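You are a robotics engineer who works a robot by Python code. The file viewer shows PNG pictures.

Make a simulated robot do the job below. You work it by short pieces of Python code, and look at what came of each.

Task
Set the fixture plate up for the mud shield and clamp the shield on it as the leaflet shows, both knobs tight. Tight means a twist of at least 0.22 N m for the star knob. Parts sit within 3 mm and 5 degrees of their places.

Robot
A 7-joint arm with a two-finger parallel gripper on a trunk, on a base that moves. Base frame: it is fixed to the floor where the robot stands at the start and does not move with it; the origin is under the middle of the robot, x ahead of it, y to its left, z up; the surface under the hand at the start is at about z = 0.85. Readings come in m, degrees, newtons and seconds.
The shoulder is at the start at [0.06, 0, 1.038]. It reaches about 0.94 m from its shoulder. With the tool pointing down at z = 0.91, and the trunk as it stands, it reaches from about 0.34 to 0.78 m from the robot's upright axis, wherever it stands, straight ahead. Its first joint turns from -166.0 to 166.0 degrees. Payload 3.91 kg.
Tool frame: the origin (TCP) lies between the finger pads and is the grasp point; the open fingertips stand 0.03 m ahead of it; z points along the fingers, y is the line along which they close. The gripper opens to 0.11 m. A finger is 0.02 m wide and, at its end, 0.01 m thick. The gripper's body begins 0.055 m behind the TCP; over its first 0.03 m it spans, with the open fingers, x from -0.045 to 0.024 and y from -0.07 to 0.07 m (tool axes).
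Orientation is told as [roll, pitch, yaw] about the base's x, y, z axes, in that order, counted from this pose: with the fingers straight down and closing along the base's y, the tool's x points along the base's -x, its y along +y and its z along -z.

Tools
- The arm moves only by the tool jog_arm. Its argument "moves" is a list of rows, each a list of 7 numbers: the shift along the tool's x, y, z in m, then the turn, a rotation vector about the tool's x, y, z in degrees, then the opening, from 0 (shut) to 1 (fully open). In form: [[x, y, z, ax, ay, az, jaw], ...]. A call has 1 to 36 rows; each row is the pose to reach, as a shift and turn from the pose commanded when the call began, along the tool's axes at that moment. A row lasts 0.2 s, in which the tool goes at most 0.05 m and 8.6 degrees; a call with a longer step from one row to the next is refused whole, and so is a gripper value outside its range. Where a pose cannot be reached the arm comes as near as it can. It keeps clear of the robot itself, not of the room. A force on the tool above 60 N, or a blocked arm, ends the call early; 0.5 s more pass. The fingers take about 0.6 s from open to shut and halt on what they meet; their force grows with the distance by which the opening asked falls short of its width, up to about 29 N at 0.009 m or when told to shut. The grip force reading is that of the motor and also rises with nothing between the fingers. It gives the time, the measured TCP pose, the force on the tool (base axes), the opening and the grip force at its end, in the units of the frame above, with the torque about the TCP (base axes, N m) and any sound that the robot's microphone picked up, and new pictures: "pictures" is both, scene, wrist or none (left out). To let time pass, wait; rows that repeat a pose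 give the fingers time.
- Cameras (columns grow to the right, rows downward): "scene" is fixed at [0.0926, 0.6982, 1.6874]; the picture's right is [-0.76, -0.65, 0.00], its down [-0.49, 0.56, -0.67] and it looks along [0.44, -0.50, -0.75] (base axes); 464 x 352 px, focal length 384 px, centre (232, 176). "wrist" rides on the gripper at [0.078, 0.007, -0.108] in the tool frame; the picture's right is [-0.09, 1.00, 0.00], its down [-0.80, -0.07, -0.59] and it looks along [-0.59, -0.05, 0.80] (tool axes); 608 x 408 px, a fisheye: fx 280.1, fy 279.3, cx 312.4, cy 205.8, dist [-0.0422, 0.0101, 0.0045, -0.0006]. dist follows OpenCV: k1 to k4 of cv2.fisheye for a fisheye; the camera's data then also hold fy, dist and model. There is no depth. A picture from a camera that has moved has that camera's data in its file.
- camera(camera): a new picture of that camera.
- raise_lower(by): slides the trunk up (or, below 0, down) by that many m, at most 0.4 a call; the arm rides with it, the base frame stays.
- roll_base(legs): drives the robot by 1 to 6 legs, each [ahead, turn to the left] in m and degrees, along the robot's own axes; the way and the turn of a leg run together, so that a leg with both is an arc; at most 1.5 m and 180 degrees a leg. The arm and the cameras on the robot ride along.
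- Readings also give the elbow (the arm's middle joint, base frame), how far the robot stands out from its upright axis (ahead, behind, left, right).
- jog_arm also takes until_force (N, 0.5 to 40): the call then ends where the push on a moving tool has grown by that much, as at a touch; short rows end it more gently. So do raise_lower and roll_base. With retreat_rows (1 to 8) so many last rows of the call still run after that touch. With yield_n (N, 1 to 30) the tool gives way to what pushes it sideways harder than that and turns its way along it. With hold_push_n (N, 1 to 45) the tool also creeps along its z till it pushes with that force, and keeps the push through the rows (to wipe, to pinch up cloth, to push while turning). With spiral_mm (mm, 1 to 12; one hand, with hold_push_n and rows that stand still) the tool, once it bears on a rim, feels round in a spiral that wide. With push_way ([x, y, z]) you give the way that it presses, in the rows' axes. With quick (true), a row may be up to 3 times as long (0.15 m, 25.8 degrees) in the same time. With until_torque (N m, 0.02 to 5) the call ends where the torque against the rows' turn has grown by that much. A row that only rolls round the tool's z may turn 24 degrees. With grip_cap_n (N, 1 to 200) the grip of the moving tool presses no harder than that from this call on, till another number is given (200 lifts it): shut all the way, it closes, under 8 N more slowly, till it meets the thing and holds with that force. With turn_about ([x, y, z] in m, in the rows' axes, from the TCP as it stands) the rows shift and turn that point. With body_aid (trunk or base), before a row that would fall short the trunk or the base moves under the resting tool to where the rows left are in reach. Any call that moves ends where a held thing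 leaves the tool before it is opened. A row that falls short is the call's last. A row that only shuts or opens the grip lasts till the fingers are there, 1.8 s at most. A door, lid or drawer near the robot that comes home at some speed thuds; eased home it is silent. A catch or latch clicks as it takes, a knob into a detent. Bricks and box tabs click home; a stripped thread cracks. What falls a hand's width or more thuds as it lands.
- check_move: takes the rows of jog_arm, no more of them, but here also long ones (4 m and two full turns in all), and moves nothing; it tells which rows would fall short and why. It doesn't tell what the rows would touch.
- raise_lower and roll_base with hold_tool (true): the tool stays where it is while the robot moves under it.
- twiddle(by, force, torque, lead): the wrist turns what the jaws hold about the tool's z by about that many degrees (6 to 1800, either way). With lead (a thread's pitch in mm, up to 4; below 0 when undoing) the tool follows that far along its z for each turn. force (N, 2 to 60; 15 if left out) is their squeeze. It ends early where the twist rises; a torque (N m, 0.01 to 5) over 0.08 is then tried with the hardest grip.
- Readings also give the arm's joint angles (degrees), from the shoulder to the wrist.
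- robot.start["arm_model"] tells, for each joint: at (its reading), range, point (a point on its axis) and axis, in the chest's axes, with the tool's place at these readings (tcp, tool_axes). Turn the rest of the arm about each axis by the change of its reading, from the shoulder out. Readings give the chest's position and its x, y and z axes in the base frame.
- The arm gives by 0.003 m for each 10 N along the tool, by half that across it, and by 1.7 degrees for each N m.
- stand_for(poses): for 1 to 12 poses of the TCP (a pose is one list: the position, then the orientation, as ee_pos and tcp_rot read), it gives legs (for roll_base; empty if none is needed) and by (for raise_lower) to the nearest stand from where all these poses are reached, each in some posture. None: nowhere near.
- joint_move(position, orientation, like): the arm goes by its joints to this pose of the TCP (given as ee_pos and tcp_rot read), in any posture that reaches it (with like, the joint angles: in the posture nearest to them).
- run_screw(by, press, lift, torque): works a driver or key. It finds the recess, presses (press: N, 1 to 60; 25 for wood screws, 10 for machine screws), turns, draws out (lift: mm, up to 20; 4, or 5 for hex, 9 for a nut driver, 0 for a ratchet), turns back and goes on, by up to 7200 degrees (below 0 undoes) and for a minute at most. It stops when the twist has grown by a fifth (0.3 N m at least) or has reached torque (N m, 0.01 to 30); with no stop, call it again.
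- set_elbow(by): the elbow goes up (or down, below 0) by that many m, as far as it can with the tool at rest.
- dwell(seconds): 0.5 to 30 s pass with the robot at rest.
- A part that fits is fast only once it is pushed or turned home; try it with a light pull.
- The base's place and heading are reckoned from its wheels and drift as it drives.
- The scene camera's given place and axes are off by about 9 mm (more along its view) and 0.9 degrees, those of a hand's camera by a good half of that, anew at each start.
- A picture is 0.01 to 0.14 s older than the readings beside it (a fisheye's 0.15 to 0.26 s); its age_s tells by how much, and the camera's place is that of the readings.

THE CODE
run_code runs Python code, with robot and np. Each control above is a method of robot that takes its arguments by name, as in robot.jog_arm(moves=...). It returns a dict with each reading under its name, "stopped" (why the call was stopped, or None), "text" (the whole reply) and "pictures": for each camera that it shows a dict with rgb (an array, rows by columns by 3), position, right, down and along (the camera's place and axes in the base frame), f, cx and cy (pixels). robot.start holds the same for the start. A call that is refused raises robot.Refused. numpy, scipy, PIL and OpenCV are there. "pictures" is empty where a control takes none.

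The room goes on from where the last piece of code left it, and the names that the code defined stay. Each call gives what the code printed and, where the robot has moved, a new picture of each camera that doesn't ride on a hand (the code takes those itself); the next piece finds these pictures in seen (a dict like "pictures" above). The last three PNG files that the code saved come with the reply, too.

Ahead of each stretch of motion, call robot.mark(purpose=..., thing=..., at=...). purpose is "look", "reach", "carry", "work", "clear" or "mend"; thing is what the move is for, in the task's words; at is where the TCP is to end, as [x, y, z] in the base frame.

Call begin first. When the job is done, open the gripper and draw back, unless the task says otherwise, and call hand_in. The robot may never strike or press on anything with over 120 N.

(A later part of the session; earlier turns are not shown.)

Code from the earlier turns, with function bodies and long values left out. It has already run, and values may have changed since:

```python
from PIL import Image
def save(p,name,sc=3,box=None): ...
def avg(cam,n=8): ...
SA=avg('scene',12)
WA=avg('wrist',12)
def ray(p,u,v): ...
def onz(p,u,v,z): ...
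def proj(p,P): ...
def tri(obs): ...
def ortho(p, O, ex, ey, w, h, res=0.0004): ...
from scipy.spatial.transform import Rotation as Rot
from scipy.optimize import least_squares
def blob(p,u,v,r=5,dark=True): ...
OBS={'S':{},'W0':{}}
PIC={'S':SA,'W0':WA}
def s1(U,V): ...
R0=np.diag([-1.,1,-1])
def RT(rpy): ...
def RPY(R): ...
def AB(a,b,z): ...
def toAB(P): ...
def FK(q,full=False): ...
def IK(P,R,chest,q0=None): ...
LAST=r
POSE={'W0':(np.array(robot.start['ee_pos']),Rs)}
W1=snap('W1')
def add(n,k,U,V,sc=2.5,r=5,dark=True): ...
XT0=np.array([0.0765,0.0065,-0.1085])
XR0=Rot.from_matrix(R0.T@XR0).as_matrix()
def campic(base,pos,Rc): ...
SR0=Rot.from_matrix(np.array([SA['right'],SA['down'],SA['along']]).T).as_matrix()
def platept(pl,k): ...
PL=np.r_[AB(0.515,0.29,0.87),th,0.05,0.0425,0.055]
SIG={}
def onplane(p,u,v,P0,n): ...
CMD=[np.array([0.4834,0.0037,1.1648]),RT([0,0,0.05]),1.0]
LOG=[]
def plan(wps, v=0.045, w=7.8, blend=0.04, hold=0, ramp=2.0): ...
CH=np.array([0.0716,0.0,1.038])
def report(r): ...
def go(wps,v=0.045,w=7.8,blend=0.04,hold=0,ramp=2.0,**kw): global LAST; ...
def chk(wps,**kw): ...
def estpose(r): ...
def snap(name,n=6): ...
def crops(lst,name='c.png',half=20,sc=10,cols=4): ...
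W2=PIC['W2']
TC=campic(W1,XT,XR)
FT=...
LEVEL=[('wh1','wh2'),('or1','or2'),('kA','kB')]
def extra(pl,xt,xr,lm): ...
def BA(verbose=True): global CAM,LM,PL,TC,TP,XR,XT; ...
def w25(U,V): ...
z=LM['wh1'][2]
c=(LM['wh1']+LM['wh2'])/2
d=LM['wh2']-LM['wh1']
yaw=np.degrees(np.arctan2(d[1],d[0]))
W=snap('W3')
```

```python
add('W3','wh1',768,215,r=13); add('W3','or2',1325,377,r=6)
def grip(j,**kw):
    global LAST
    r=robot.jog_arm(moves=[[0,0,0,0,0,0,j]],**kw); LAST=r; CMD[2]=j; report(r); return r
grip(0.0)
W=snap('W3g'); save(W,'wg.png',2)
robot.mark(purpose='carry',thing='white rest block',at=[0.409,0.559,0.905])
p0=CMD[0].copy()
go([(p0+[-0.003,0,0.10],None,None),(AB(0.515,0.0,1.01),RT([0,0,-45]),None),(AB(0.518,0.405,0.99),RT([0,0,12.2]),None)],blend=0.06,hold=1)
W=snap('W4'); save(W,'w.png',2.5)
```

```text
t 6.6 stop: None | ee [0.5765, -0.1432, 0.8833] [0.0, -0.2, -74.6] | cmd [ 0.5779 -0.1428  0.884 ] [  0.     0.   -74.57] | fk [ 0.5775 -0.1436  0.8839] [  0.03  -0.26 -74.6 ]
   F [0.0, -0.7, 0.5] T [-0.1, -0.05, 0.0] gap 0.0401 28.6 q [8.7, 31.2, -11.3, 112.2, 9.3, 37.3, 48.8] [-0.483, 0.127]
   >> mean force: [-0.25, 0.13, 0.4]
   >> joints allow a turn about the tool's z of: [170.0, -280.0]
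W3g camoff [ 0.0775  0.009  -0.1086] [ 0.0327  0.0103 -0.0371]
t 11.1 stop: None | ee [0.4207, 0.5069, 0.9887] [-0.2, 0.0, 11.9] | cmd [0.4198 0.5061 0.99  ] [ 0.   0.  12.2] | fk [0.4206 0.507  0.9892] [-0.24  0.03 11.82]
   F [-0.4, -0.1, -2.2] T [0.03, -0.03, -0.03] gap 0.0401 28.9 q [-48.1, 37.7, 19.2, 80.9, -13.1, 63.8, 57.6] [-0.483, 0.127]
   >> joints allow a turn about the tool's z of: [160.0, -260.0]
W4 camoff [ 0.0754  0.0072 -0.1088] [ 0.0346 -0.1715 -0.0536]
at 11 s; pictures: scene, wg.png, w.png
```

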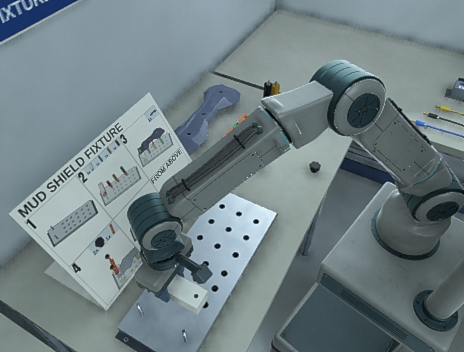

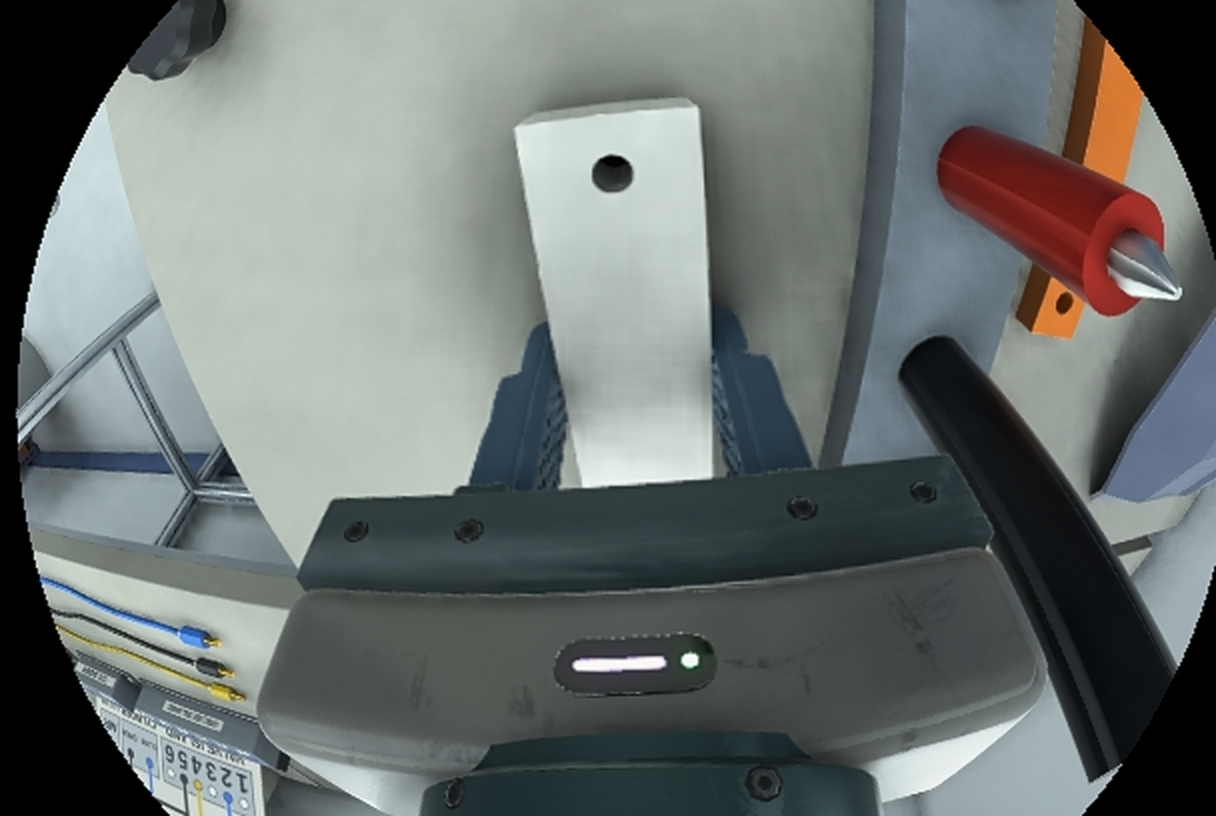

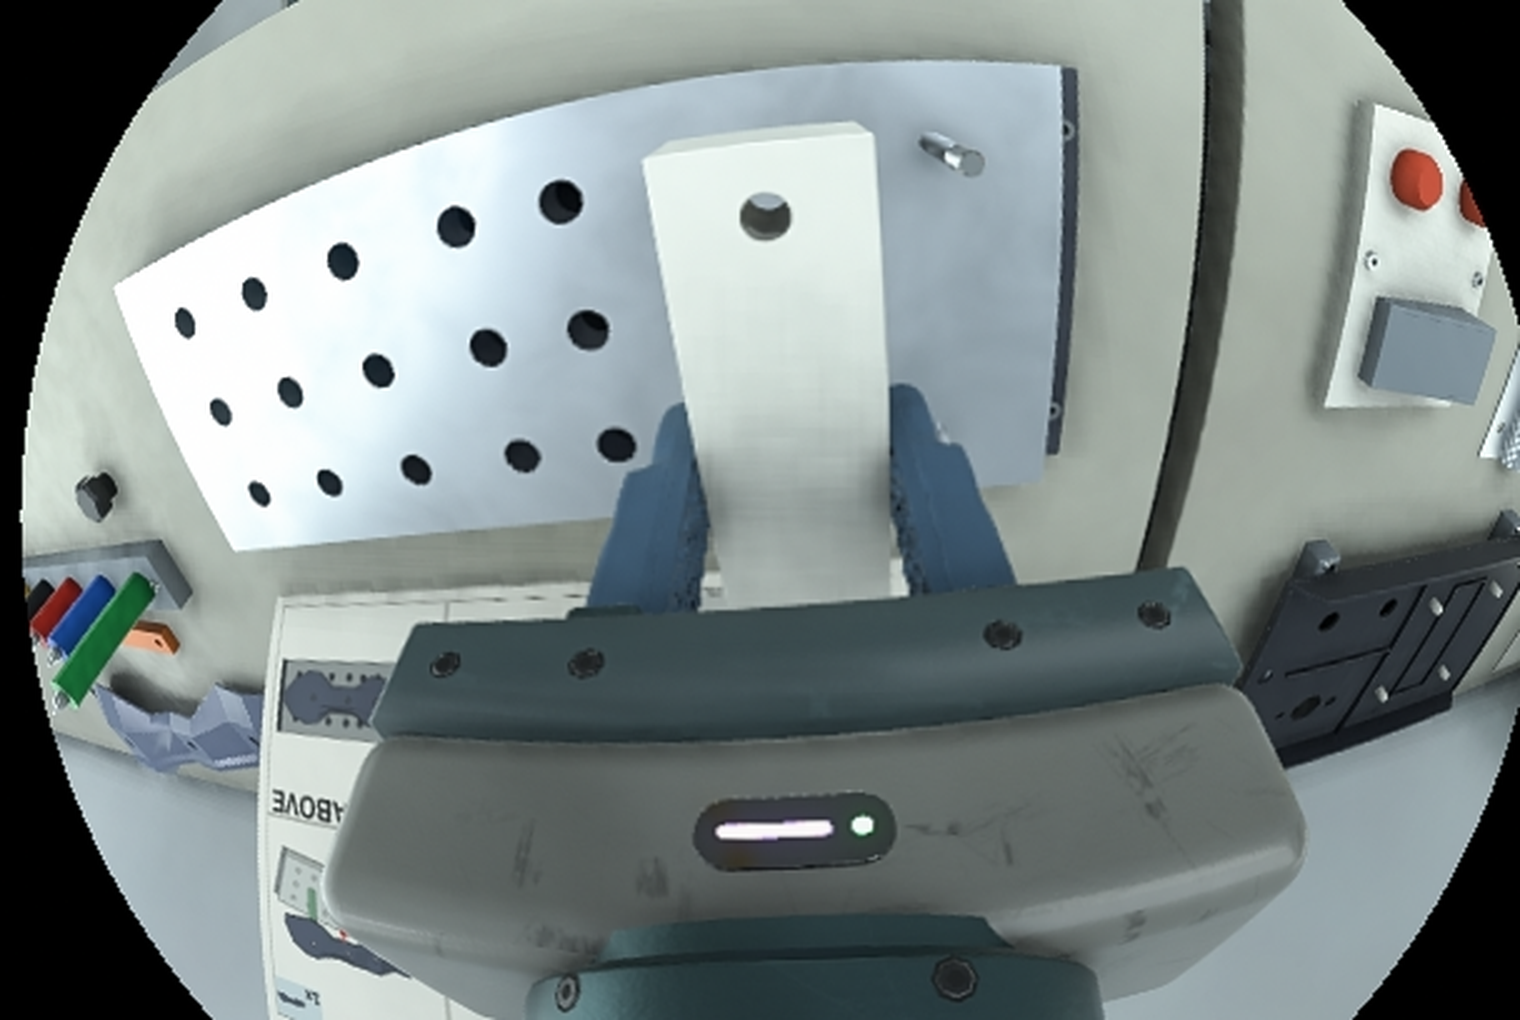

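```python
from scipy.ndimage import map_coordinates, gaussian_filter1d
def samp(cam,P):
    q=proj(cam,P); im=np.asarray(cam['rgb'],float)
    return np.stack([map_coordinates(im[...,c],[q[...,1],q[...,0]],order=1,mode='nearest') for c in range(3)],-1)
def edges(cam,P0,D,span,sign=0,n=61):
    t=np.linspace(-span,span,n); P=P0[:,None,:]+t[None,:,None]*D[:,None,:]; I=samp(cam,P)
    q=proj(cam,P); step=np.median(np.linalg.norm(np.diff(q,axis=1),axis=-1))
    G=gaussian_filter1d(I,max(0.6/step,0.7),axis=1,order=1)
    g=np.linalg.norm(G,axis=-1) if sign==0 else sign*G.mean(-1)
    i=np.clip(g.argmax(1),1,n-2); ar=np.arange(len(i)); a,b,c=g[ar,i-1],g[ar,i],g[ar,i+1]
    tt=t[i]+np.clip(0.5*(a-c)/(a-2*b+c-1e-12),-1,1)*(t[1]-t[0])
    return P0+tt[:,None]*D,b/step
def circ(cam,C,r,span=None,sign=0,ang=None,nrm=(0,0,1),fixr=False):
    C=np.array(C,float); nrm=np.array(nrm,float); nrm/=np.linalg.norm(nrm); e1=np.cross([0,1,0],nrm); e1/=np.linalg.norm(e1); e2=np.cross(nrm,e1)
    a=np.radians(np.arange(0,360,7.5) if ang is None else ang); D=np.cos(a)[:,None]*e1+np.sin(a)[:,None]*e2; span=span or r*0.5
    for it in range(3):
        E,g=edges(cam,C+r*D,D,span if it<2 else span*0.6,sign); xy=np.c_[(E-C)@e1,(E-C)@e2]
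        s=least_squares(lambda x:np.hypot(*(xy-x[:2]).T)-(r if fixr else x[2]),[0,0,r],loss='cauchy',f_scale=0.00015,x_scale=0.001,gtol=None)
        C=C+s.x[0]*e1+s.x[1]*e2; r=r if fixr else s.x[2]
    return C,r,np.median(np.abs(s.fun)),E
def camof(n):
    if n in CAM: return CAM[n]
    p,R=POSE[n]; return campic(PIC[n],p+R@XT,R@XR)
def autoholes(n,keys=None,tol=0.00022):
    cam=camof(n); out=[]
    for k in keys or [f'h{i}{j}' for i in range(3) for j in range(6)]:
        q=proj(cam,LM[k])
        if not(8<q[0]<600 and 8<q[1]<232): continue
        try:
            rr=np.linalg.norm(proj(cam,LM[k]+np.array([[.008,0,0],[0,.008,0]]))-q,axis=1).max()
            q=blob(cam,*q,rr+3); C,r,e,E=circ(cam,onz(cam,*q,PL[2]),0.0078,sign=1)
        except Exception as ex: continue
        ok=e<tol and abs(r-0.0078)<0.0006 and np.linalg.norm(C-LM[k])<0.008 and np.percentile(np.abs(np.linalg.norm(E-C,axis=1)-r),90)<0.0006
        if ok: OBS[n][k]=proj(cam,C)
        out.append((k,ok,round(r*1000,2),np.round((C-LM[k])[:2]*1000,1).tolist()))
    print([o[:1]+o[2:] for o in out if o[1]])
autoholes('W4')
add('W4','t0',969,160,r=0); OBS['S']['t0']=np.array([110+74.25-.5,270+60.8-.5])
OBS['S']['t1']=np.array([110+28.1-.5,270+34.6-.5]); OBS['W0']['t1']=np.array([510+79.7-.5,50+82.6-.5])
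add('W4','or1',158,643,r=2.5)
BA()
c4=CAM['W4']; C,r,e,E=circ(c4,onz(c4,*OBS['W4']['t0'],LM['t0'][2]),0.004,span=0.0012); print('stud top',C,r,e)
tc=campic(PIC['W4'],XT,XR); zt=TP['W3'][0][2]-LM['wh1'][2]
Ch,rh,e,Eh=circ(tc,onz(tc,*w25(765,216),zt),0.0045,span=0.001); print('hole',Ch,rh,e)
for sy in(-1,1):
    xs=np.linspace(0.065,0.0,30); E2,g=edges(tc,np.c_[xs,np.full(30,sy*0.02),np.full(30,zt)],np.tile([0,1.,0],(30,1)),0.002); pf=np.polyfit(E2[:,0],E2[:,1],1); print(sy,pf,np.degrees(pf[0]),np.std(E2[:,1]-np.polyval(pf,E2[:,0])))
crops([(c4,380,62,np.r_[proj(c4,E),[proj(c4,[C[0],C[1],PL[2]])]]),(c4,306,86,proj(tc,Eh))],sc=18)
```

```text
[('h01', np.float64(8.14), [0.1, -1.9]), ('h02', np.float64(8.1), [0.0, -1.8]), ('h03', np.float64(8.06), [0.1, -2.4]), ('h04', np.float64(7.95), [0.2, -2.7]), ('h05', np.float64(7.96), [0.3, -3.4]), ('h11', np.float64(8.14), [0.4, -1.9]), ('h12', np.float64(8.06), [0.5, -1.8]), ('h13', np.float64(7.98), [0.5, -2.2]), ('h14', np.float64(7.99), [0.5, -2.8]), ('h15', np.float64(7.88), [0.7, -3.2]), ('h21', np.float64(8.01), [0.9, -1.8]), ('h22', np.float64(8.0), [0.8, -1.7]), ('h23', np.float64(7.99), [0.8, -2.2]), ('h24', np.float64(7.87), [0.9, -2.6]), ('h25', np.float64(7.82), [0.9, -3.0])]
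cost 25.310963839695166 263
plate [0.4446 0.3923 0.8696 0.2129 0.05   0.0424 0.0551] 12.199459070431377 sd [0.0007 0.0006 0.0009 0.0016]
XT [ 0.0823  0.0049 -0.1165] [0.0005 0.0003 0.0005] dR [-0.0836  0.0728  0.5468] [0.0864 0.1133 0.1114]
scene [ 0.0178 -0.009  -0.006 ] [-0.0041  0.4981  0.1192]
S rms 0.15 {} 
W0 rms 0.09 {} (array([ 1. , -1.2, -0.3]), array([-0.04, -0.11, -0.09]))
W1 rms 0.15 {} (array([-0.4, -0.3,  0.6]), array([ 0.02, -0.01, -0.06]))
W2 rms 0.25 {} (array([-0.4,  1.1, -0. ]), array([ -0.07,   0.26, -73.12]))
W3 rms 0.12 {} (array([ 0.5, -0.3, -0.1]), array([ -0.04,  -0.24, -74.57]))
W4 rms 0.10 {} (array([ 0. , -0. , -0.3]), array([-0.22, -0.  , 11.89]))
wh1 [ 0.5623 -0.0884  0.8768] [ 0.5305 -0.2061  0.8768]
wh2 [ 0.5921 -0.1955  0.8769] [ 0.5369 -0.3171  0.8769]
or1 [0.7092 0.0183 0.8567] [ 0.6968 -0.1332  0.8567]
or2 [ 0.7224 -0.0927  0.8567] [ 0.6861 -0.2445  0.8567]
sh2 [0.8141 0.0136 0.8867] [ 0.7983 -0.1601  0.8867]
sh3 [ 0.8381 -0.0968  0.899 ] [ 0.7982 -0.2732  0.899 ]
kA [ 0.4256 -0.047   0.865 ] [ 0.4058 -0.1366  0.865 ]
kB [0.5542 0.0463 0.865 ] [ 0.5513 -0.0728  0.865 ]
t0 [0.3532 0.5442 0.9263] [0.461  0.4565 0.9263]
t1 [0.4635 0.5682 0.9209] [0.5739 0.4564 0.9209]
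stud top [0.3538 0.5448 0.9263] 0.003739918961313685 6.729700725386333e-05
hole [ 0.0572 -0.0004  0.0067] 0.004543005748755949 4.0528517449468e-05
-1 [-0.0072 -0.02  ] -0.4134985388558023 9.557521519570879e-05
1 [-0.0066  0.02  ] -0.38070621415664657 0.00011072376115892786
at 11 s; pictures: c.png
```

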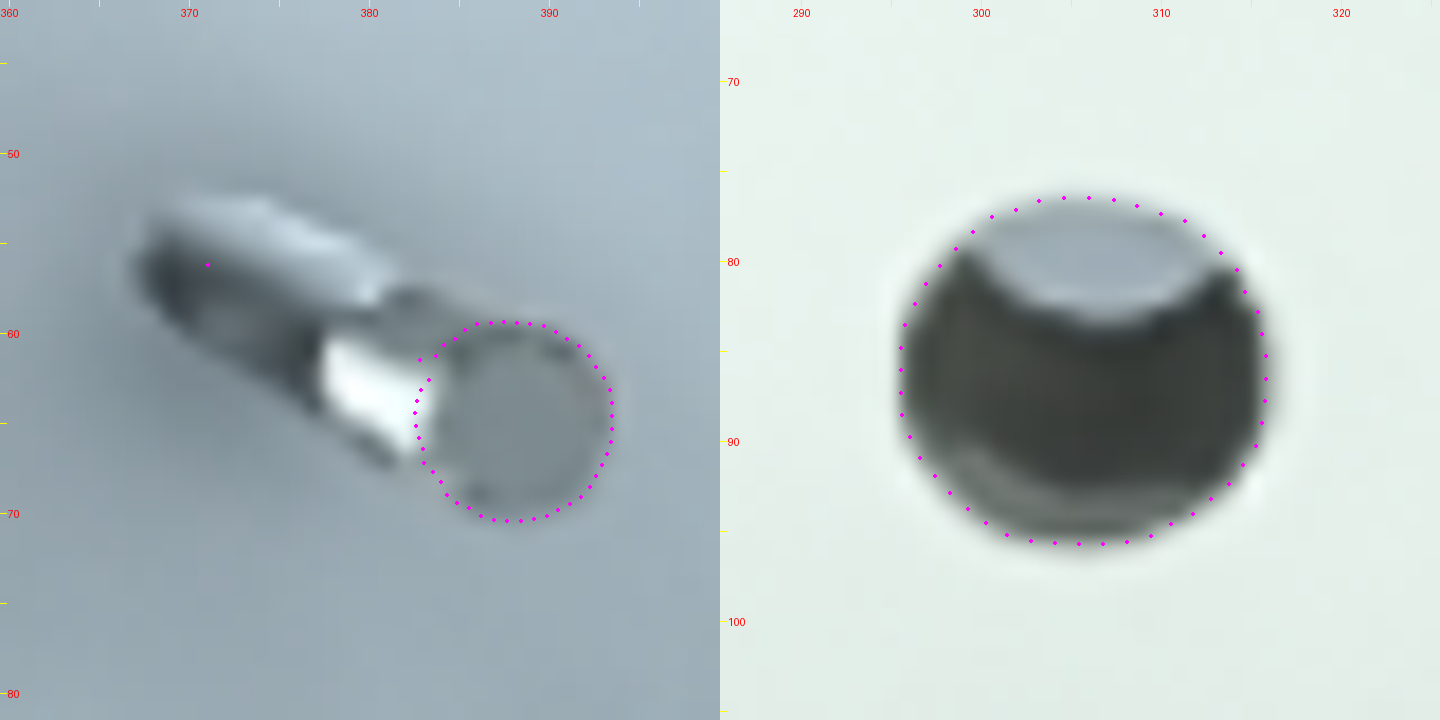

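```python
OBS['W4']['t0']=proj(c4,C)
ST0=onz(c4,*OBS['W4']['t0'],0.925)
def pa(): return np.array([np.cos(PL[3]),np.sin(PL[3]),0]),np.array([-np.sin(PL[3]),np.cos(PL[3]),0])
def toPL(P): a,b=pa(); d=np.asarray(P)-PL[:3]; return np.array([d@a,d@b,d[2]])
def fromPL(x,y,z): a,b=pa(); return PL[:3]+a*x+b*y+np.array([0,0,z])
print('stud in plate',toPL(ST0))
def locate(n,auto=True):
    if auto: autoholes(n)
    kk=[k for k in OBS[n] if k in LM]
    def un(d): return POSE[n][0]+d[:3],Rot.from_rotvec(d[3:]).as_matrix()@POSE[n][1]
    def f(d):
        p,R=un(d); cam=campic(PIC[n],p+R@XT,R@XR)
        return np.r_[d[:3]/0.001,d[3:]/0.002,((proj(cam,np.array([LM[k] for k in kk]))-np.array([OBS[n][k] for k in kk]))/0.2).ravel()]
    s=least_squares(f,np.zeros(6),x_scale=0.001,loss='soft_l1'); p,R=un(s.x); TP[n]=(p,R); CAM[n]=campic(PIC[n],p+R@XT,R@XR)
    print(n,'located',p,np.round(RPY(R),2),'d',np.round(s.x[:3]*1000,1),np.round(np.degrees(s.x[3:]),2),'rms',0.2*np.std(s.fun[6:]),len(kk)); return p,R
def corr(n,Pt,Rt):
    p,R=TP[n]; return CMD[0]+(Pt-p), Rt@R.T@CMD[1]
# block axis in tool frame
ax=np.array([1,-0.0069,0]); 
def yawfor(ax):  # tool yaw that puts tool-frame axis ax along -a of the plate
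    d=R0@ax; return np.degrees(PL[3])+180-np.degrees(np.arctan2(d[1],d[0]))%360
Rt=RT([0,0,yawfor(ax)]); print(RPY(Rt))
hb=np.array([Ch[0],Ch[1],0.0367]); Pt=ST0+[0,0,0.006]-Rt@hb; print(Pt)
P,R=corr('W4',Pt,Rt)
go([(P+[0,0,0.012],R,None),(P,R,None)],v=0.03,hold=2)
W=snap('W5'); save(W,'w.png',2.5); p,R=locate('W5')
print('near',toPL(p+R@hb),'far',toPL(p+R@(hb-ax*0.112)))
crops([(W,306,86,proj(CAM['W5'],ST0+0.00375*np.array([[np.cos(a),np.sin(a),0] for a in np.arange(0,6.28,0.3)])))],sc=18)
```

```text
stud in plate [-0.0563  0.1686  0.0554]
[ 0.      0.     11.8041]
[0.4098 0.5573 0.9677]
t 12.3 stop: None | ee [0.4087, 0.5576, 0.9689] [0.2, 0.1, 11.9] | cmd [0.409  0.5564 0.969 ] [ 0.22  0.   12.11] | fk [0.4094 0.5582 0.9699] [ 0.33  0.15 11.95]
   F [-0.9, 0.3, -1.9] T [-0.02, 0.01, -0.07] gap 0.0401 28.7 q [-52.9, 44.8, 18.6, 71.2, -13.9, 66.0, 60.1] [-0.483, 0.127]
   >> mean force: [0.01, 0.34, -2.47]
   >> joints allow a turn about the tool's z of: [140.0, -260.0]
W5 camoff [ 0.0748  0.0071 -0.107 ] [0.0117 0.0045 0.0078]
[('h00', np.float64(8.11), [-0.4, 0.5]), ('h01', np.float64(8.06), [0.0, -0.5]), ('h02', np.float64(8.04), [0.0, -0.4]), ('h03', np.float64(8.04), [0.2, -0.8]), ('h04', np.float64(7.87), [0.3, -1.0]), ('h05', np.float64(7.86), [0.5, -1.1]), ('h10', np.float64(8.1), [0.1, 0.7]), ('h11', np.float64(8.12), [0.3, -0.3]), ('h12', np.float64(8.06), [0.4, -0.3]), ('h13', np.float64(7.95), [0.5, -0.6]), ('h14', np.float64(7.91), [0.7, -0.9]), ('h15', np.float64(7.83), [0.8, -0.9]), ('h20', np.float64(8.06), [0.4, 0.7]), ('h21', np.float64(7.97), [0.7, -0.4]), ('h22', np.float64(8.03), [0.8, -0.1]), ('h23', np.float64(8.0), [0.9, -0.6]), ('h24', np.float64(7.76), [1.0, -0.7]), ('h25', np.float64(7.74), [1.0, -0.9])]
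W5 located [0.4099 0.5572 0.9678] [ 0.22  0.13 11.83] d [ 0.7 -0.8 -1.7] [-0.04 -0.01 -0.09] rms 0.15939027885819812 18
near [-0.0563  0.1686  0.0616] far [0.0557 0.1687 0.0614]
at 12 s; pictures: scene, w.png, c.png
```

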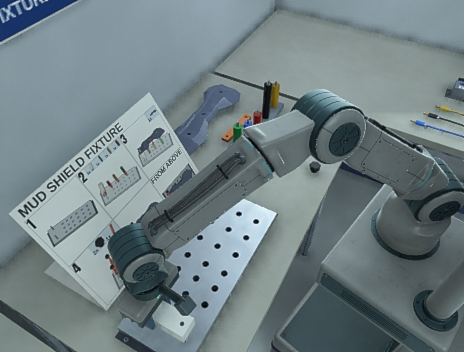

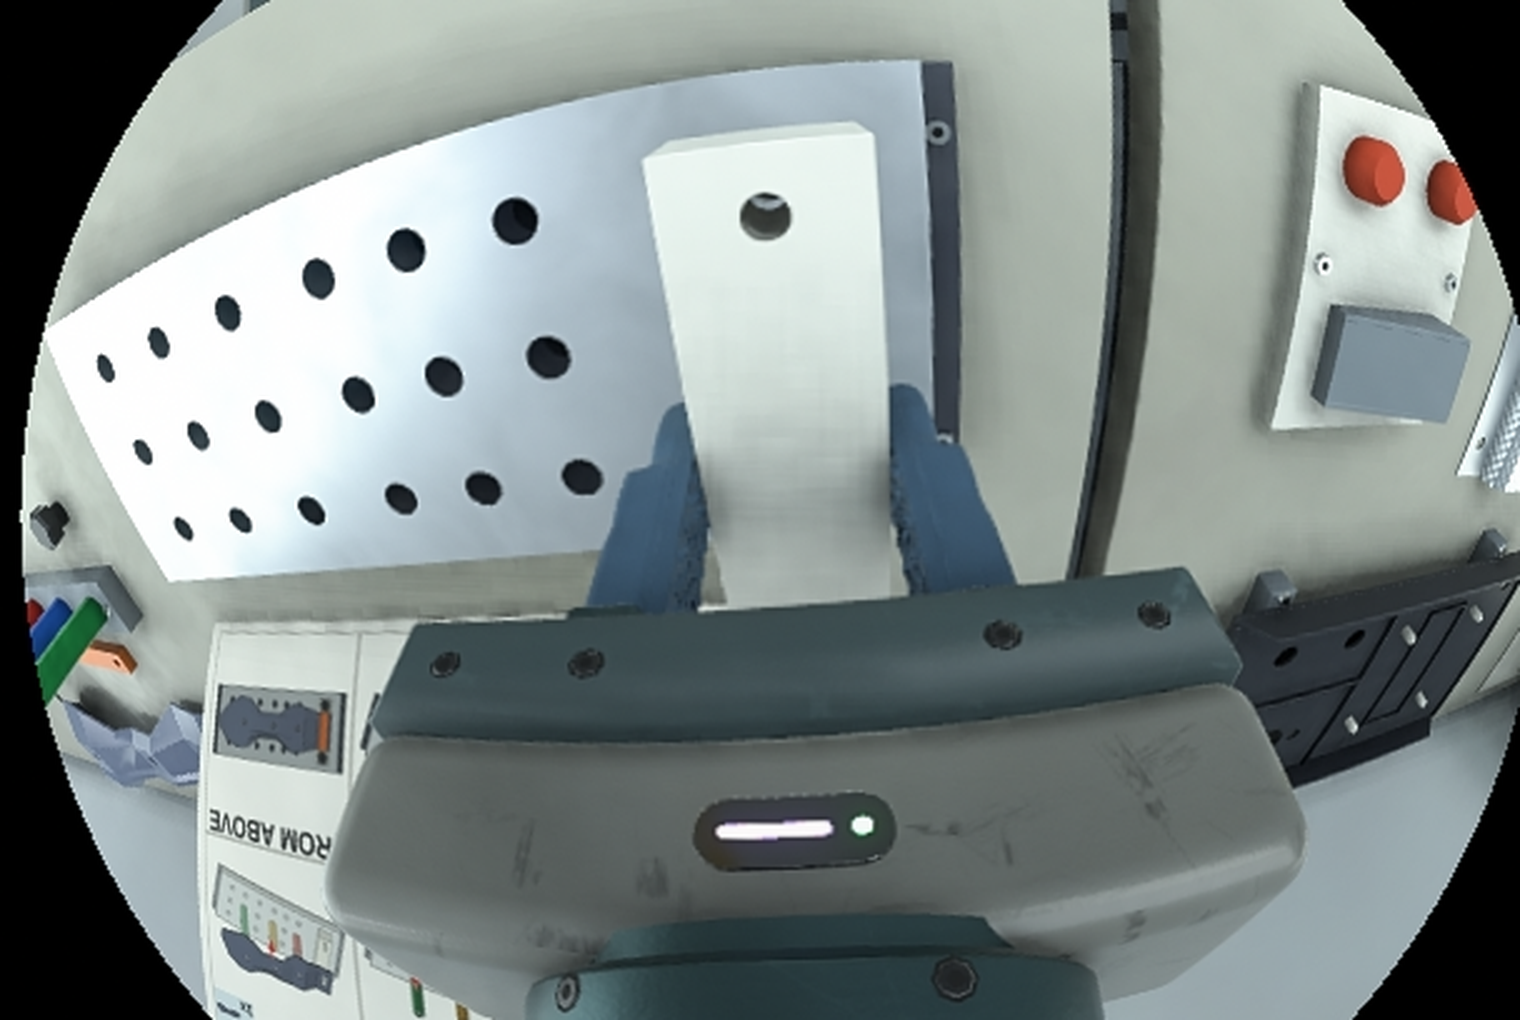

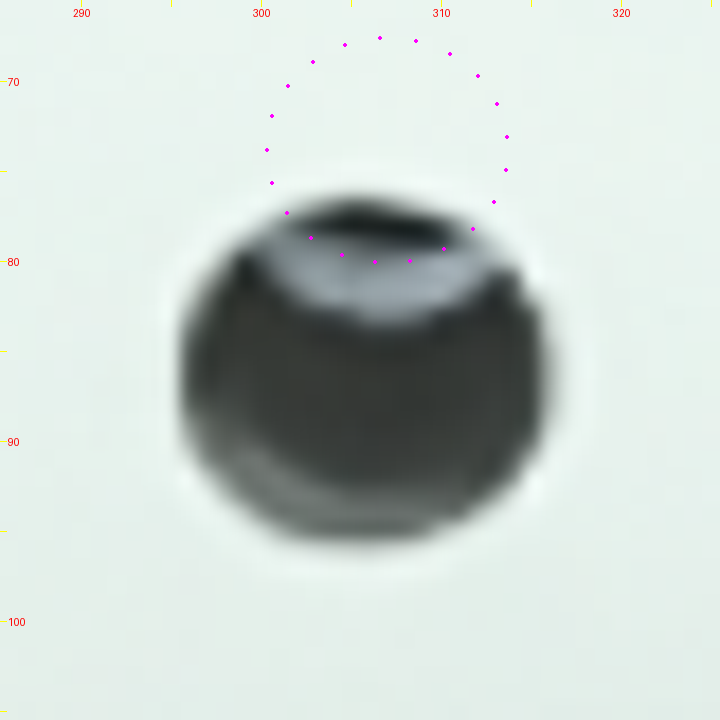

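```python
a,b=pa()
P=CMD[0]+a*0.0002-b*0.0001
r=go([(P+[0,0,-0.066],None,None)],v=0.005,until_force=7)
W=snap('W6'); save(W,'w.png',2.5); p,R=locate('W6')
print('near',toPL(p+R@hb),'far',toPL(p+R@(hb-ax*0.112)))
```

```text
t 15.8 stop: stopped in row 15: the force on the tool changed by as much as was asked; the commanded pose now lies on the row's line, as far along as the tool got | ee [0.4085, 0.5575, 0.9073] [0.0, 0.1, 12.0] | cmd [0.4085 0.5575 0.9073] [ 0.22  0.   12.11] | fk [0.4088 0.557  0.9078] [ 0.14  0.04 12.01]
   F [1.7, 1.4, -0.3] T [0.03, -0.25, 0.04] gap 0.0401 29.0 q [-53.5, 48.6, 17.2, 74.7, -14.9, 58.8, 60.9] [-0.483, 0.127]
   >> joints allow a turn about the tool's z of: [150.0, -260.0]
   >> stopped in row 15: the force on the tool changed by as much as was asked; the commanded pose now lies on the row's line, as far along as the tool got
W6 camoff [ 0.0743  0.0068 -0.1076] [-0.1524 -0.1674  0.0844]
[('h00', np.float64(8.18), [-0.4, 0.0]), ('h01', np.float64(8.15), [-0.0, -1.1]), ('h02', np.float64(8.12), [0.1, -1.2]), ('h03', np.float64(8.01), [0.4, -1.8]), ('h04', np.float64(7.99), [0.7, -2.4]), ('h10', np.float64(8.14), [-0.0, 0.2]), ('h11', np.float64(8.13), [0.3, -0.8]), ('h12', np.float64(8.03), [0.4, -0.8]), ('h13', np.float64(7.95), [0.7, -1.4]), ('h14', np.float64(7.99), [1.1, -2.1]), ('h15', np.float64(7.94), [1.4, -2.9])]
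W6 located [0.4096 0.5565 0.9064] [ 0.17  0.   11.9 ] d [ 0.9 -0.7 -1.2] [ 0.11 -0.04 -0.1 ] rms 0.16534643343994174 11
near [-0.0567  0.168   0.0001] far [0.0553 0.1682 0.0001]
at 16 s; pictures: scene, w.png
```

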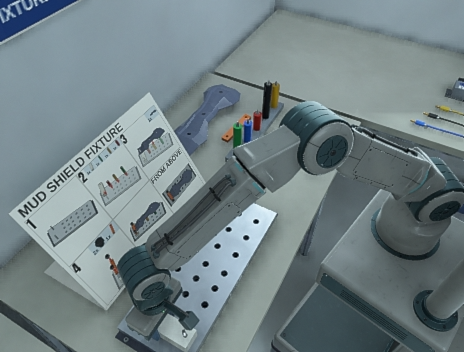

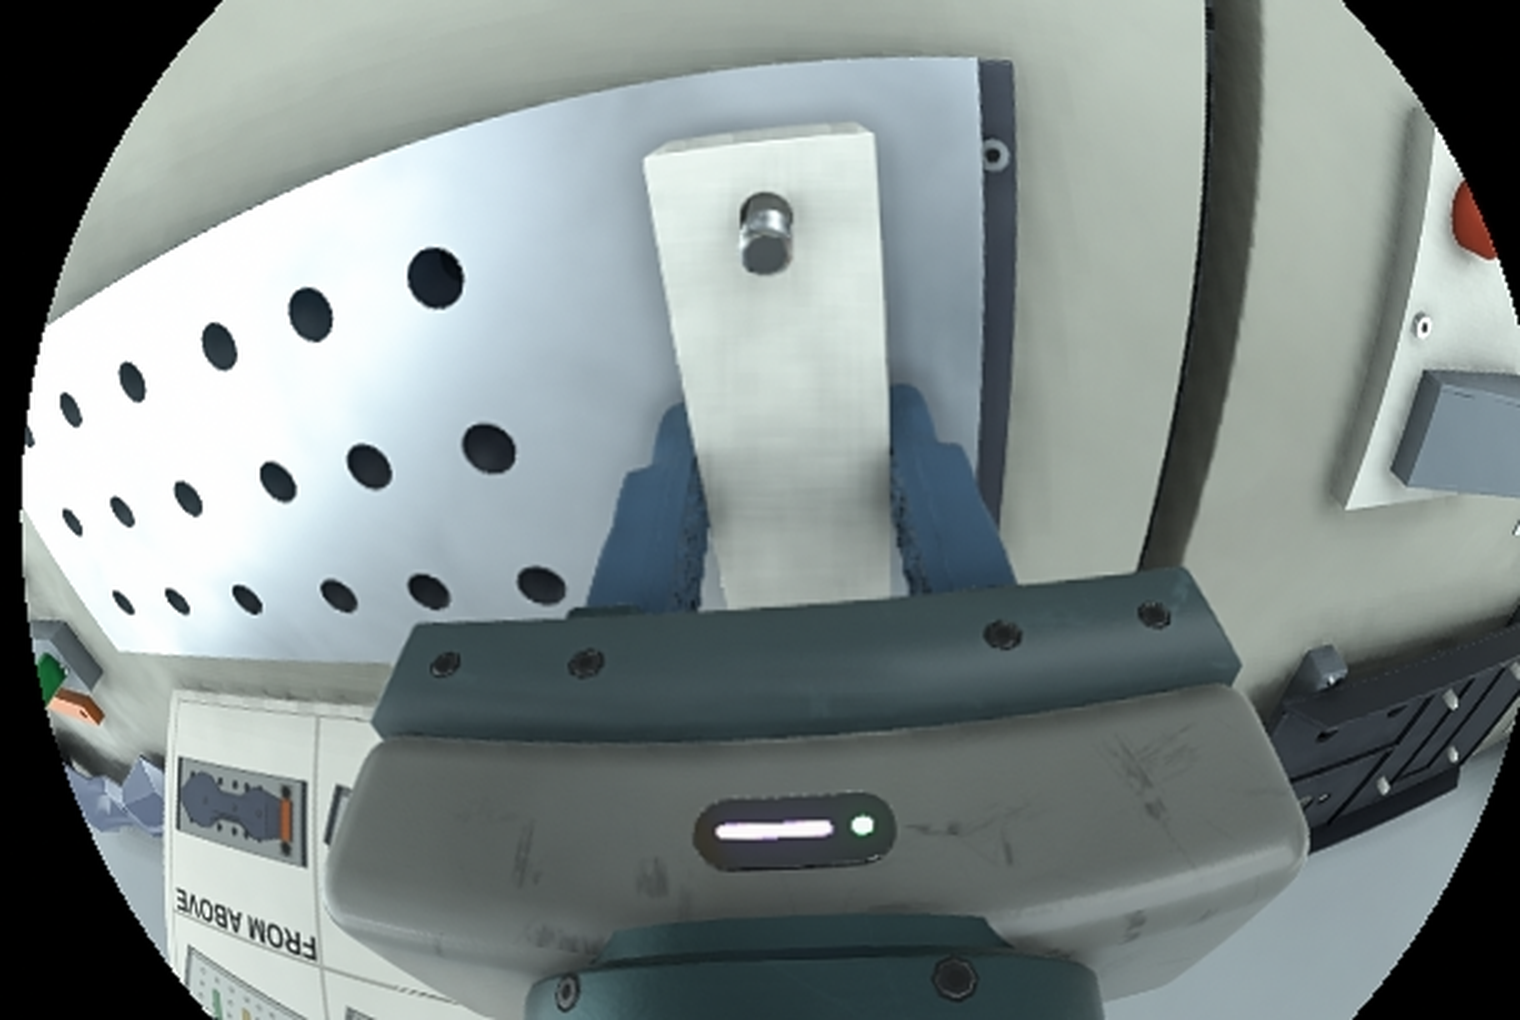

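```python
CMD[0]=np.array([P[0],P[1],0.9075])
def go(wps,v=0.045,w=7.8,blend=0.04,hold=0,ramp=2.0,pre=[],post=[],**kw):
    global LAST
    rows,end=plan(wps,v,w,blend,hold,ramp); rows=[[0,0,0,0,0,0,j] for j in pre]+rows+[rows[-1][:6]+[j] for j in post]
    if post: end[2]=post[-1]
    p0,Rc=CMD[0].copy(),CMD[1].copy()
    r=robot.jog_arm(moves=rows,**kw); LAST=r
    CMD[:]=end
    if r['stopped']:
        pm=estpose(r)[0]; Y=np.array([[0]*7]+rows); t=np.linspace(0,len(Y)-1,len(Y)*200); Y=np.array([np.interp(t,np.arange(len(Y)),Y[:,c]) for c in range(7)]).T
        Q=p0+Y[:,:3]@Rc.T; i=np.linalg.norm(Q-pm,axis=1).argmin(); CMD[0]=Q[i]; CMD[1]=Rc@Rot.from_rotvec(np.radians(Y[i,3:6])).as_matrix()
    if 'hold_push_n' in kw or 'yield_n' in kw: CMD[0]=estpose(r)[0]
    LOG.append((list(CMD),{k:v for k,v in r.items() if k!='pictures'})); report(r); return r
def platept(pl,k):
    i,j=int(k[1]),int(k[2]); a=np.array([np.cos(pl[3]),np.sin(pl[3]),0]); b=np.array([-a[1],a[0],0])
    off=[2*pl[5],pl[5]*84/85,0,-pl[6],-2*pl[6],-3*pl[6]][j]
    return pl[:3]+a*(i-1)*pl[4]+b*off
c6=CAM['W6']; C,r_,e,E=circ(c6,onz(c6,*w25(766,253),0.925),0.0037,span=0.0008,ang=np.arange(-80,100,6)); print(C,r_,e); OBS['W6']['t0']=proj(c6,C)
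add('W5','or1',119,663,r=2.5)
BA()
gt=tri([(CAM['W1'],*w25(922,508)),(CAM['S'],*s1(581,447))])[0]; print(gt, toPL(LM['t0']))
robot.mark(purpose='clear',thing='white rest block',at=list(CMD[0]+[0,0,0.08]))
grip(0.56)
robot.mark(purpose='reach',thing='green post',at=[gt[0],gt[1],0.955])
go([(CMD[0]+[0,0,0.10],None,None),(AB(0.56,0.1,1.05),RT([0,0,-55]),0.5),([gt[0],gt[1],1.045],RT([0,0,-77.8]),0.45)],blend=0.05,hold=1)
W=snap('W7'); save(W,'w.png',2.5)
```

```text
[0.3537 0.545  0.925 ] 0.003651655343078696 4.7084781766747446e-05
cost 29.706505656417793 337
plate [0.4441 0.3926 0.8705 0.2137 0.05   0.0426 0.0551] 12.243069536411316 sd [0.0005 0.0004 0.0008 0.0013]
XT [ 0.0823  0.0048 -0.1165] [0.0004 0.0003 0.0005] dR [-0.1075  0.0682  0.5559] [0.0682 0.0867 0.0853]
scene [ 0.0181 -0.0099 -0.0025] [0.0921 0.6216 0.1907]
S rms 0.20 {} 
W0 rms 0.06 {} (array([ 1.1, -1.3,  0.2]), array([ 0.  , -0.08, -0.02]))
W1 rms 0.14 {} (array([-0.5, -0.2,  1. ]), array([ 0.06,  0.  , -0.01]))
W2 rms 0.27 {} (array([-0.4,  1.2,  0. ]), array([ -0.06,   0.26, -73.13]))
W3 rms 0.12 {} (array([ 0.5, -0.1, -0.3]), array([ -0.06,  -0.24, -74.56]))
W4 rms 0.14 {} (array([-0.3,  0. ,  0.3]), array([-0.23,  0.01, 11.95]))
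W5 rms 0.22 {'or1': np.float64(0.9)} (array([ 0.1, -0.2, -0.8]), array([ 0.17,  0.12, 11.88]))
W6 rms 0.08 {} (array([ 0.3, -0.1, -0.2]), array([ 0.14,  0.03, 11.94]))
wh1 [ 0.5622 -0.0881  0.8772] [ 0.5306 -0.2058  0.8772]
wh2 [ 0.5921 -0.1951  0.8772] [ 0.5369 -0.3168  0.8772]
or1 [0.7096 0.0188 0.856 ] [ 0.6973 -0.1329  0.856 ]
or2 [ 0.723  -0.0926  0.8561] [ 0.6867 -0.2445  0.8561]
sh2 [0.8146 0.0139 0.8864] [ 0.7989 -0.1599  0.8864]
sh3 [ 0.8389 -0.0968  0.8984] [ 0.799  -0.2733  0.8984]
kA [ 0.4254 -0.0467  0.8658] [ 0.4057 -0.1362  0.8658]
kB [0.5539 0.0466 0.8658] [ 0.5511 -0.0724  0.8658]
t0 [0.3534 0.5455 0.9247] [0.4615 0.4577 0.9247]
t1 [0.463  0.5687 0.9219] [0.5735 0.457  0.9219]
[0.6286 0.0636 0.975 ] [-0.0562  0.1687  0.0543]
t 16.4 stop: None | ee [0.4082, 0.5576, 0.9078] [0.0, 0.1, 12.0] | cmd [0.4092 0.5563 0.9075] [ 0.22  0.   12.11] | fk [0.4088 0.5568 0.9073] [ 0.11 -0.03 11.98]
   F [-0.2, -0.5, 0.9] T [-0.02, -0.01, 0.01] gap 0.0618 0.0 q [-53.5, 48.6, 17.2, 74.8, -15.0, 58.7, 61.0] [-0.483, 0.127]
   >> mean force: [0.9, 0.77, -0.25]
   >> joints allow a turn about the tool's z of: [150.0, -260.0]
t 20.5 stop: None | ee [0.6281, 0.0651, 1.045] [-0.1, -0.2, -77.8] | cmd [0.6286 0.0636 1.045 ] [  0.    0.  -77.8] | fk [0.6279 0.0649 1.046 ] [  0.04  -0.13 -77.82]
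   F [0.1, 0.3, 0.6] T [0.0, 0.0, 0.01] gap 0.0498 0.0 q [-15.2, 21.4, -9.9, 96.3, 3.9, 62.6, 82.0] [-0.483, 0.127]
   >> joints allow a turn about the tool's z of: [140.0, -310.0]
W7 camoff [ 0.0771  0.0099 -0.1069] [-0.128   0.0383  0.0136]
at 20 s; pictures: scene, w.png
```

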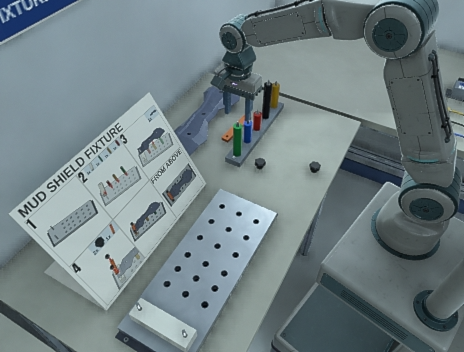

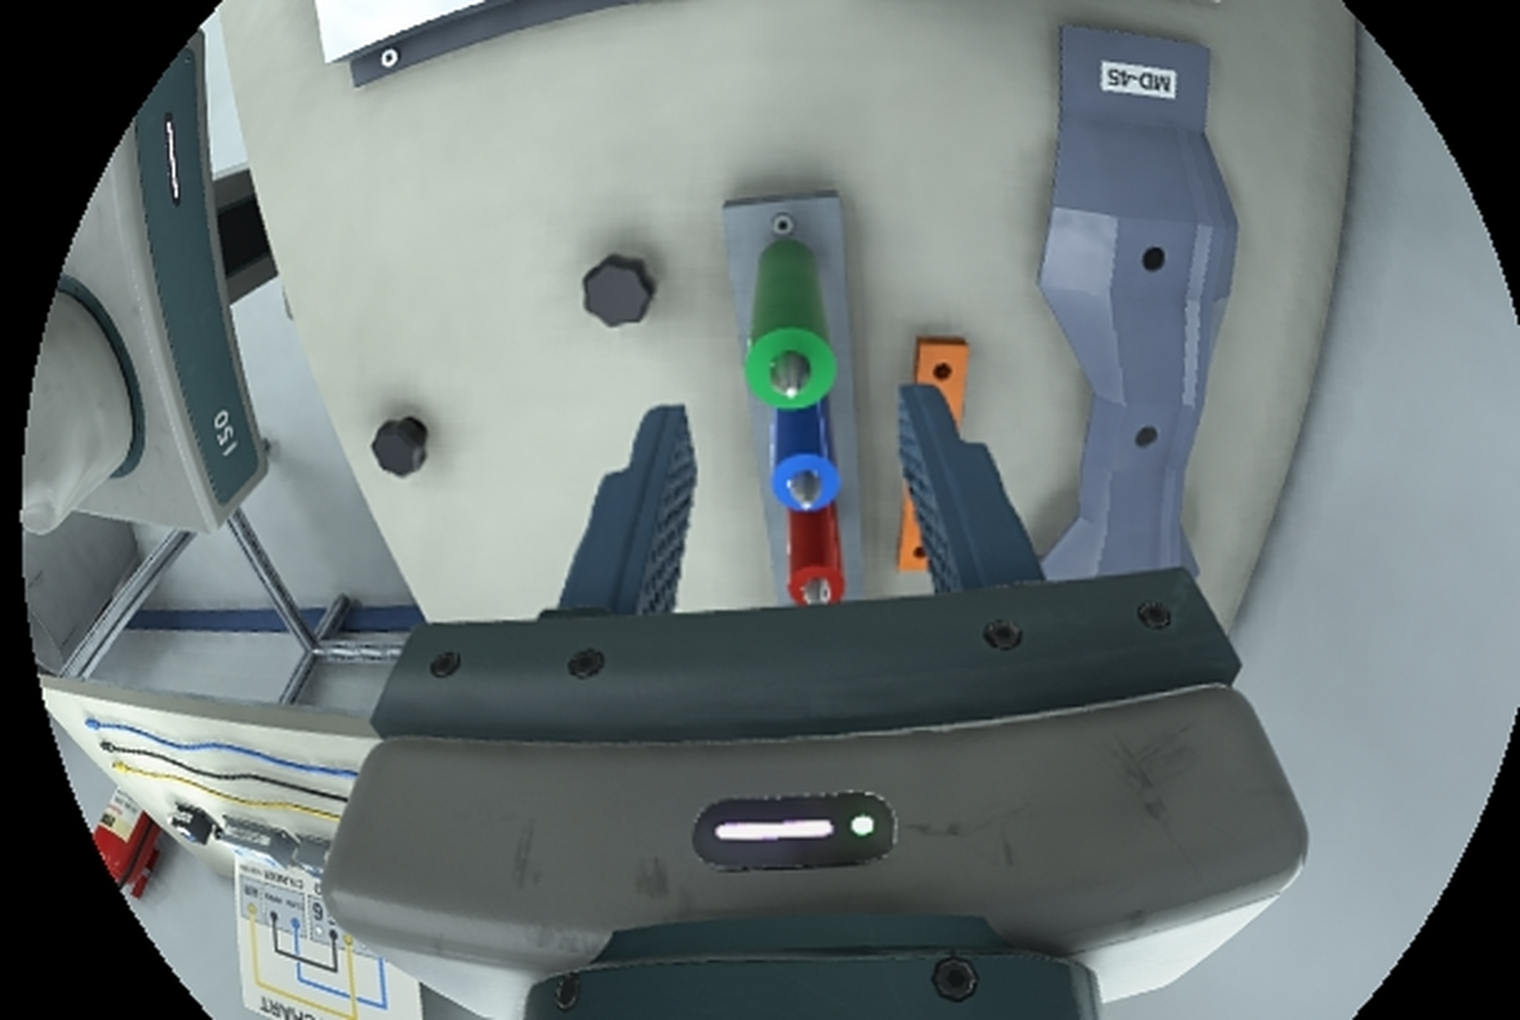

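```python
for k,U,V,r_ in [('or1',942,371,5),('or2',919,552,3),('sh1',1153,258,7),('sh2',1146,436,6)]: add('W7',k,U,V,r=r_)
del OBS['W7']['or2']
def addcirc(n,k,uv,z,r,span=0.002,**kw):
    cam=camof(n); C,r,e,E=circ(cam,onz(cam,*uv,z),r,span=span,**kw); OBS[n][k]=proj(cam,C); print(n,k,C,round(r*1000,2),round(e*1000,3)); return (cam,*OBS[n][k],proj(cam,E))
L=[addcirc('W7','pg',w25(790,368),0.975,0.013),addcirc('W1','pg',w25(922,508),0.975,0.013,span=0.003),
addcirc('W2','pr',w25(1014,152),0.925,0.013),addcirc('W3','pr',w25(1395,312),0.925,0.013),addcirc('W1','pr',w25(709,513),0.925,0.013,span=0.003),
addcirc('S','pg',s1(581,447),0.975,0.013,span=0.004,fixr=True),addcirc('W7','pb',w25(805,482),0.942,0.013),addcirc('W1','pb',w25(807,496),0.942,0.013,span=0.003)]
crops(L,half=35,sc=5)
BA()
print(np.linalg.norm(LM['sh1']-LM['sh2']),np.linalg.norm(LM['sh3']-LM['sh2']))
```

```text
W7 pg [0.6278 0.0622 0.975 ] 13.19 0.065
W1 pg [0.6288 0.064  0.975 ] 12.9 0.136
W2 pr [ 0.6565 -0.0643  0.925 ] 12.88 0.048
W3 pr [ 0.6558 -0.0639  0.925 ] 13.02 0.066
W1 pr [ 0.656  -0.0633  0.925 ] 12.95 0.1
S pg [0.6283 0.0631 0.975 ] 13.0 0.036
W7 pb [0.6415 0.0011 0.942 ] 12.86 0.049
W1 pb [0.6388 0.0002 0.942 ] 12.71 0.067
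cost 32.36090799418908 367
plate [0.4441 0.3925 0.8706 0.2136 0.05   0.0426 0.0551] 12.236826298071744 sd [0.0005 0.0004 0.0008 0.0012]
XT [ 0.0824  0.0048 -0.1166] [0.0004 0.0003 0.0005] dR [-0.1075  0.0812  0.5637] [0.0671 0.0835 0.084 ]
scene [ 0.0181 -0.0102 -0.0016] [0.1135 0.6396 0.1983]
S rms 0.20 {} 
W0 rms 0.07 {} (array([ 1.2, -1.5,  0.2]), array([ 0.01, -0.08, -0.01]))
W1 rms 0.13 {} (array([-0.5, -0.4,  1.2]), array([ 0.06, -0.  , -0.  ]))
W2 rms 0.26 {} (array([-0.5,  1.2,  0.1]), array([ -0.07,   0.24, -73.09]))
W3 rms 0.07 {} (array([ 0.4, -0.2, -0.3]), array([ -0.04,  -0.23, -74.55]))
W4 rms 0.12 {} (array([-0.3,  0. ,  0.4]), array([-0.24,  0.01, 11.94]))
W5 rms 0.24 {'or1': np.float64(1.0)} (array([ 0.1, -0.2, -0.7]), array([ 0.16,  0.12, 11.87]))
W6 rms 0.08 {} (array([ 0.3, -0.1, -0.1]), array([ 0.13,  0.03, 11.94]))
W7 rms 0.15 {} (array([ 0. ,  0.5, -0.4]), array([ -0.03,  -0.13, -77.82]))
wh1 [ 0.5621 -0.0881  0.8774] [ 0.5304 -0.2059  0.8774]
wh2 [ 0.592  -0.1951  0.8774] [ 0.5368 -0.3168  0.8774]
or1 [0.7091 0.0186 0.8566] [ 0.6968 -0.1329  0.8566]
or2 [ 0.7226 -0.0926  0.8566] [ 0.6863 -0.2444  0.8566]
sh1 [0.7947 0.1011 0.8714] [ 0.798  -0.0705  0.8714]
sh2 [0.8151 0.0143 0.8859] [ 0.7994 -0.1596  0.8859]
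sh3 [ 0.8386 -0.0966  0.8987] [ 0.7988 -0.273   0.8987]
kA [ 0.4253 -0.0469  0.866 ] [ 0.4056 -0.1364  0.866 ]
kB [0.5538 0.0465 0.866 ] [ 0.551  -0.0726  0.866 ]
t0 [0.3534 0.5454 0.9248] [0.4615 0.4576 0.9248]
t1 [0.463  0.5687 0.922 ] [0.5735 0.457  0.922 ]
pg [0.6276 0.0636 0.9764] [ 0.6268 -0.0716  0.9764]
pr [ 0.6566 -0.064   0.9244] [ 0.6279 -0.2024  0.9244]
pb [ 0.6417 -0.0002  0.9384] [ 0.6269 -0.1369  0.9384]
0.09034425309105401 0.11411009649196104
at 20 s; pictures: c.png
```

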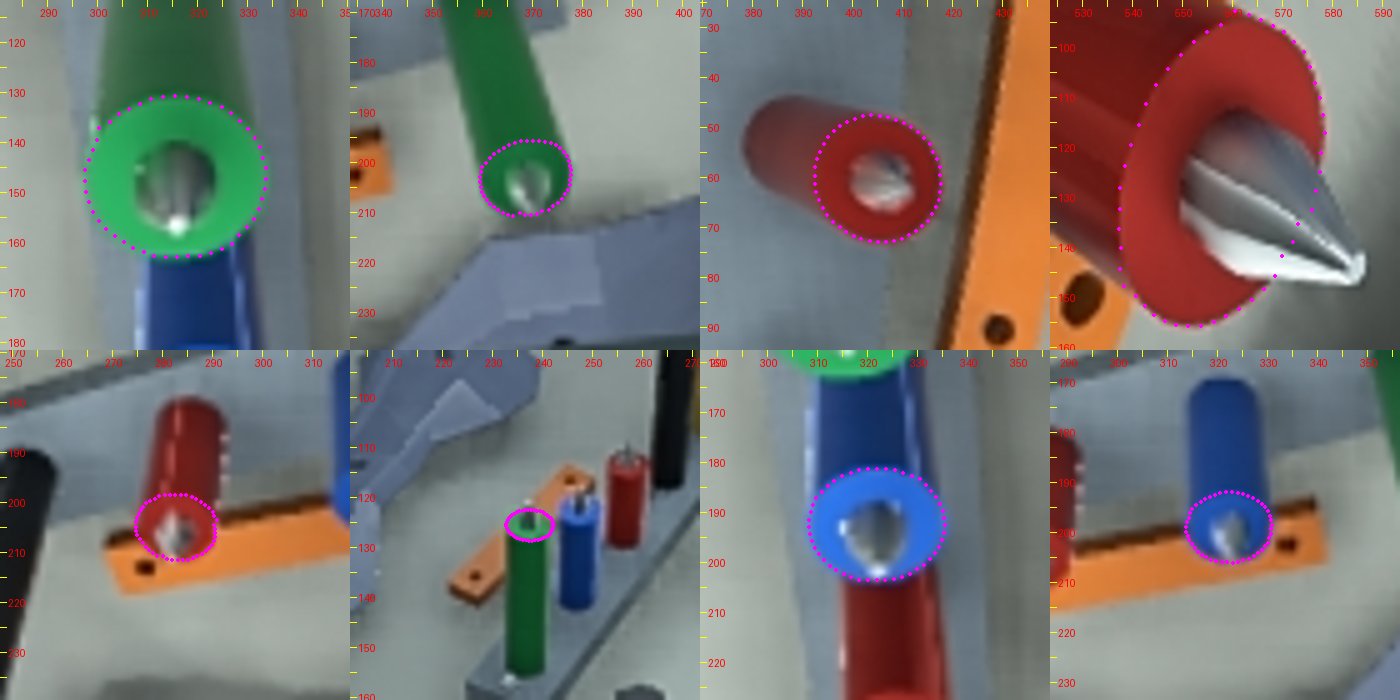

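```python
RP=RT([0,0,np.degrees(PL[3])-90])
P,R=corr('W7',LM['pg']+[0,0,-0.012],RP)
robot.mark(purpose='reach',thing='green post',at=list(P))
go([(P,R,0.4)],v=0.03)
W=snap('W8'); save(W,'w0.png',2)
tc=campic(W,XT,XR); C,r_,e,E=circ(tc,[0,0,-0.012],0.013,span=0.003); print(C,r_,e)
if np.linalg.norm(C[:2])<0.0025:
    grip(0.0); W=snap('W8g'); save(W,'w.png',2)
    tc=campic(W,XT,XR); C,r_,e,E=circ(tc,[0,0,-0.012],0.013,span=0.003); print(C,r_,e)
```

```text
t 22.0 stop: None | ee [0.6263, 0.0618, 0.9647] [-0.2, -0.2, -77.8] | cmd [0.6282 0.0618 0.9642] [  0.03   0.13 -77.74] | fk [0.6274 0.0615 0.9648] [ -0.07  -0.09 -77.82]
   F [0.6, 0.2, 0.3] T [0.0, 0.02, -0.02] gap 0.0436 0.1 q [-14.4, 26.9, -9.4, 102.4, 5.3, 51.2, 80.5] [-0.483, 0.127]
   >> joints allow a turn about the tool's z of: [140.0, -310.0]
W8 camoff [ 0.0772  0.0098 -0.1073] [0.0108 0.0023 0.1015]
[ 0.0012  0.0007 -0.012 ] 0.013016604618994678 9.288976904999868e-05
t 22.6 stop: None | ee [0.6266, 0.062, 0.9647] [0.0, 0.0, -77.9] | cmd [0.6282 0.0618 0.9642] [  0.03   0.13 -77.74] | fk [0.6272 0.0624 0.9648] [ -0.07  -0.09 -77.82]
   F [0.8, 0.0, 0.6] T [0.01, -0.01, -0.03] gap 0.0254 29.2 q [-14.5, 26.9, -9.4, 102.4, 5.3, 51.2, 80.6] [-0.483, 0.127]
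   >> mean force: [0.11, -0.22, 0.18]
   >> joints allow a turn about the tool's z of: [140.0, -310.0]
W8g camoff [ 0.0769  0.0099 -0.1073] [ 0.0432 -0.1145  0.0539]
[ 0.0015 -0.0004 -0.012 ] 0.013000468847743182 0.00019862772666261446
at 23 s; pictures: scene, w0.png, w.png
```

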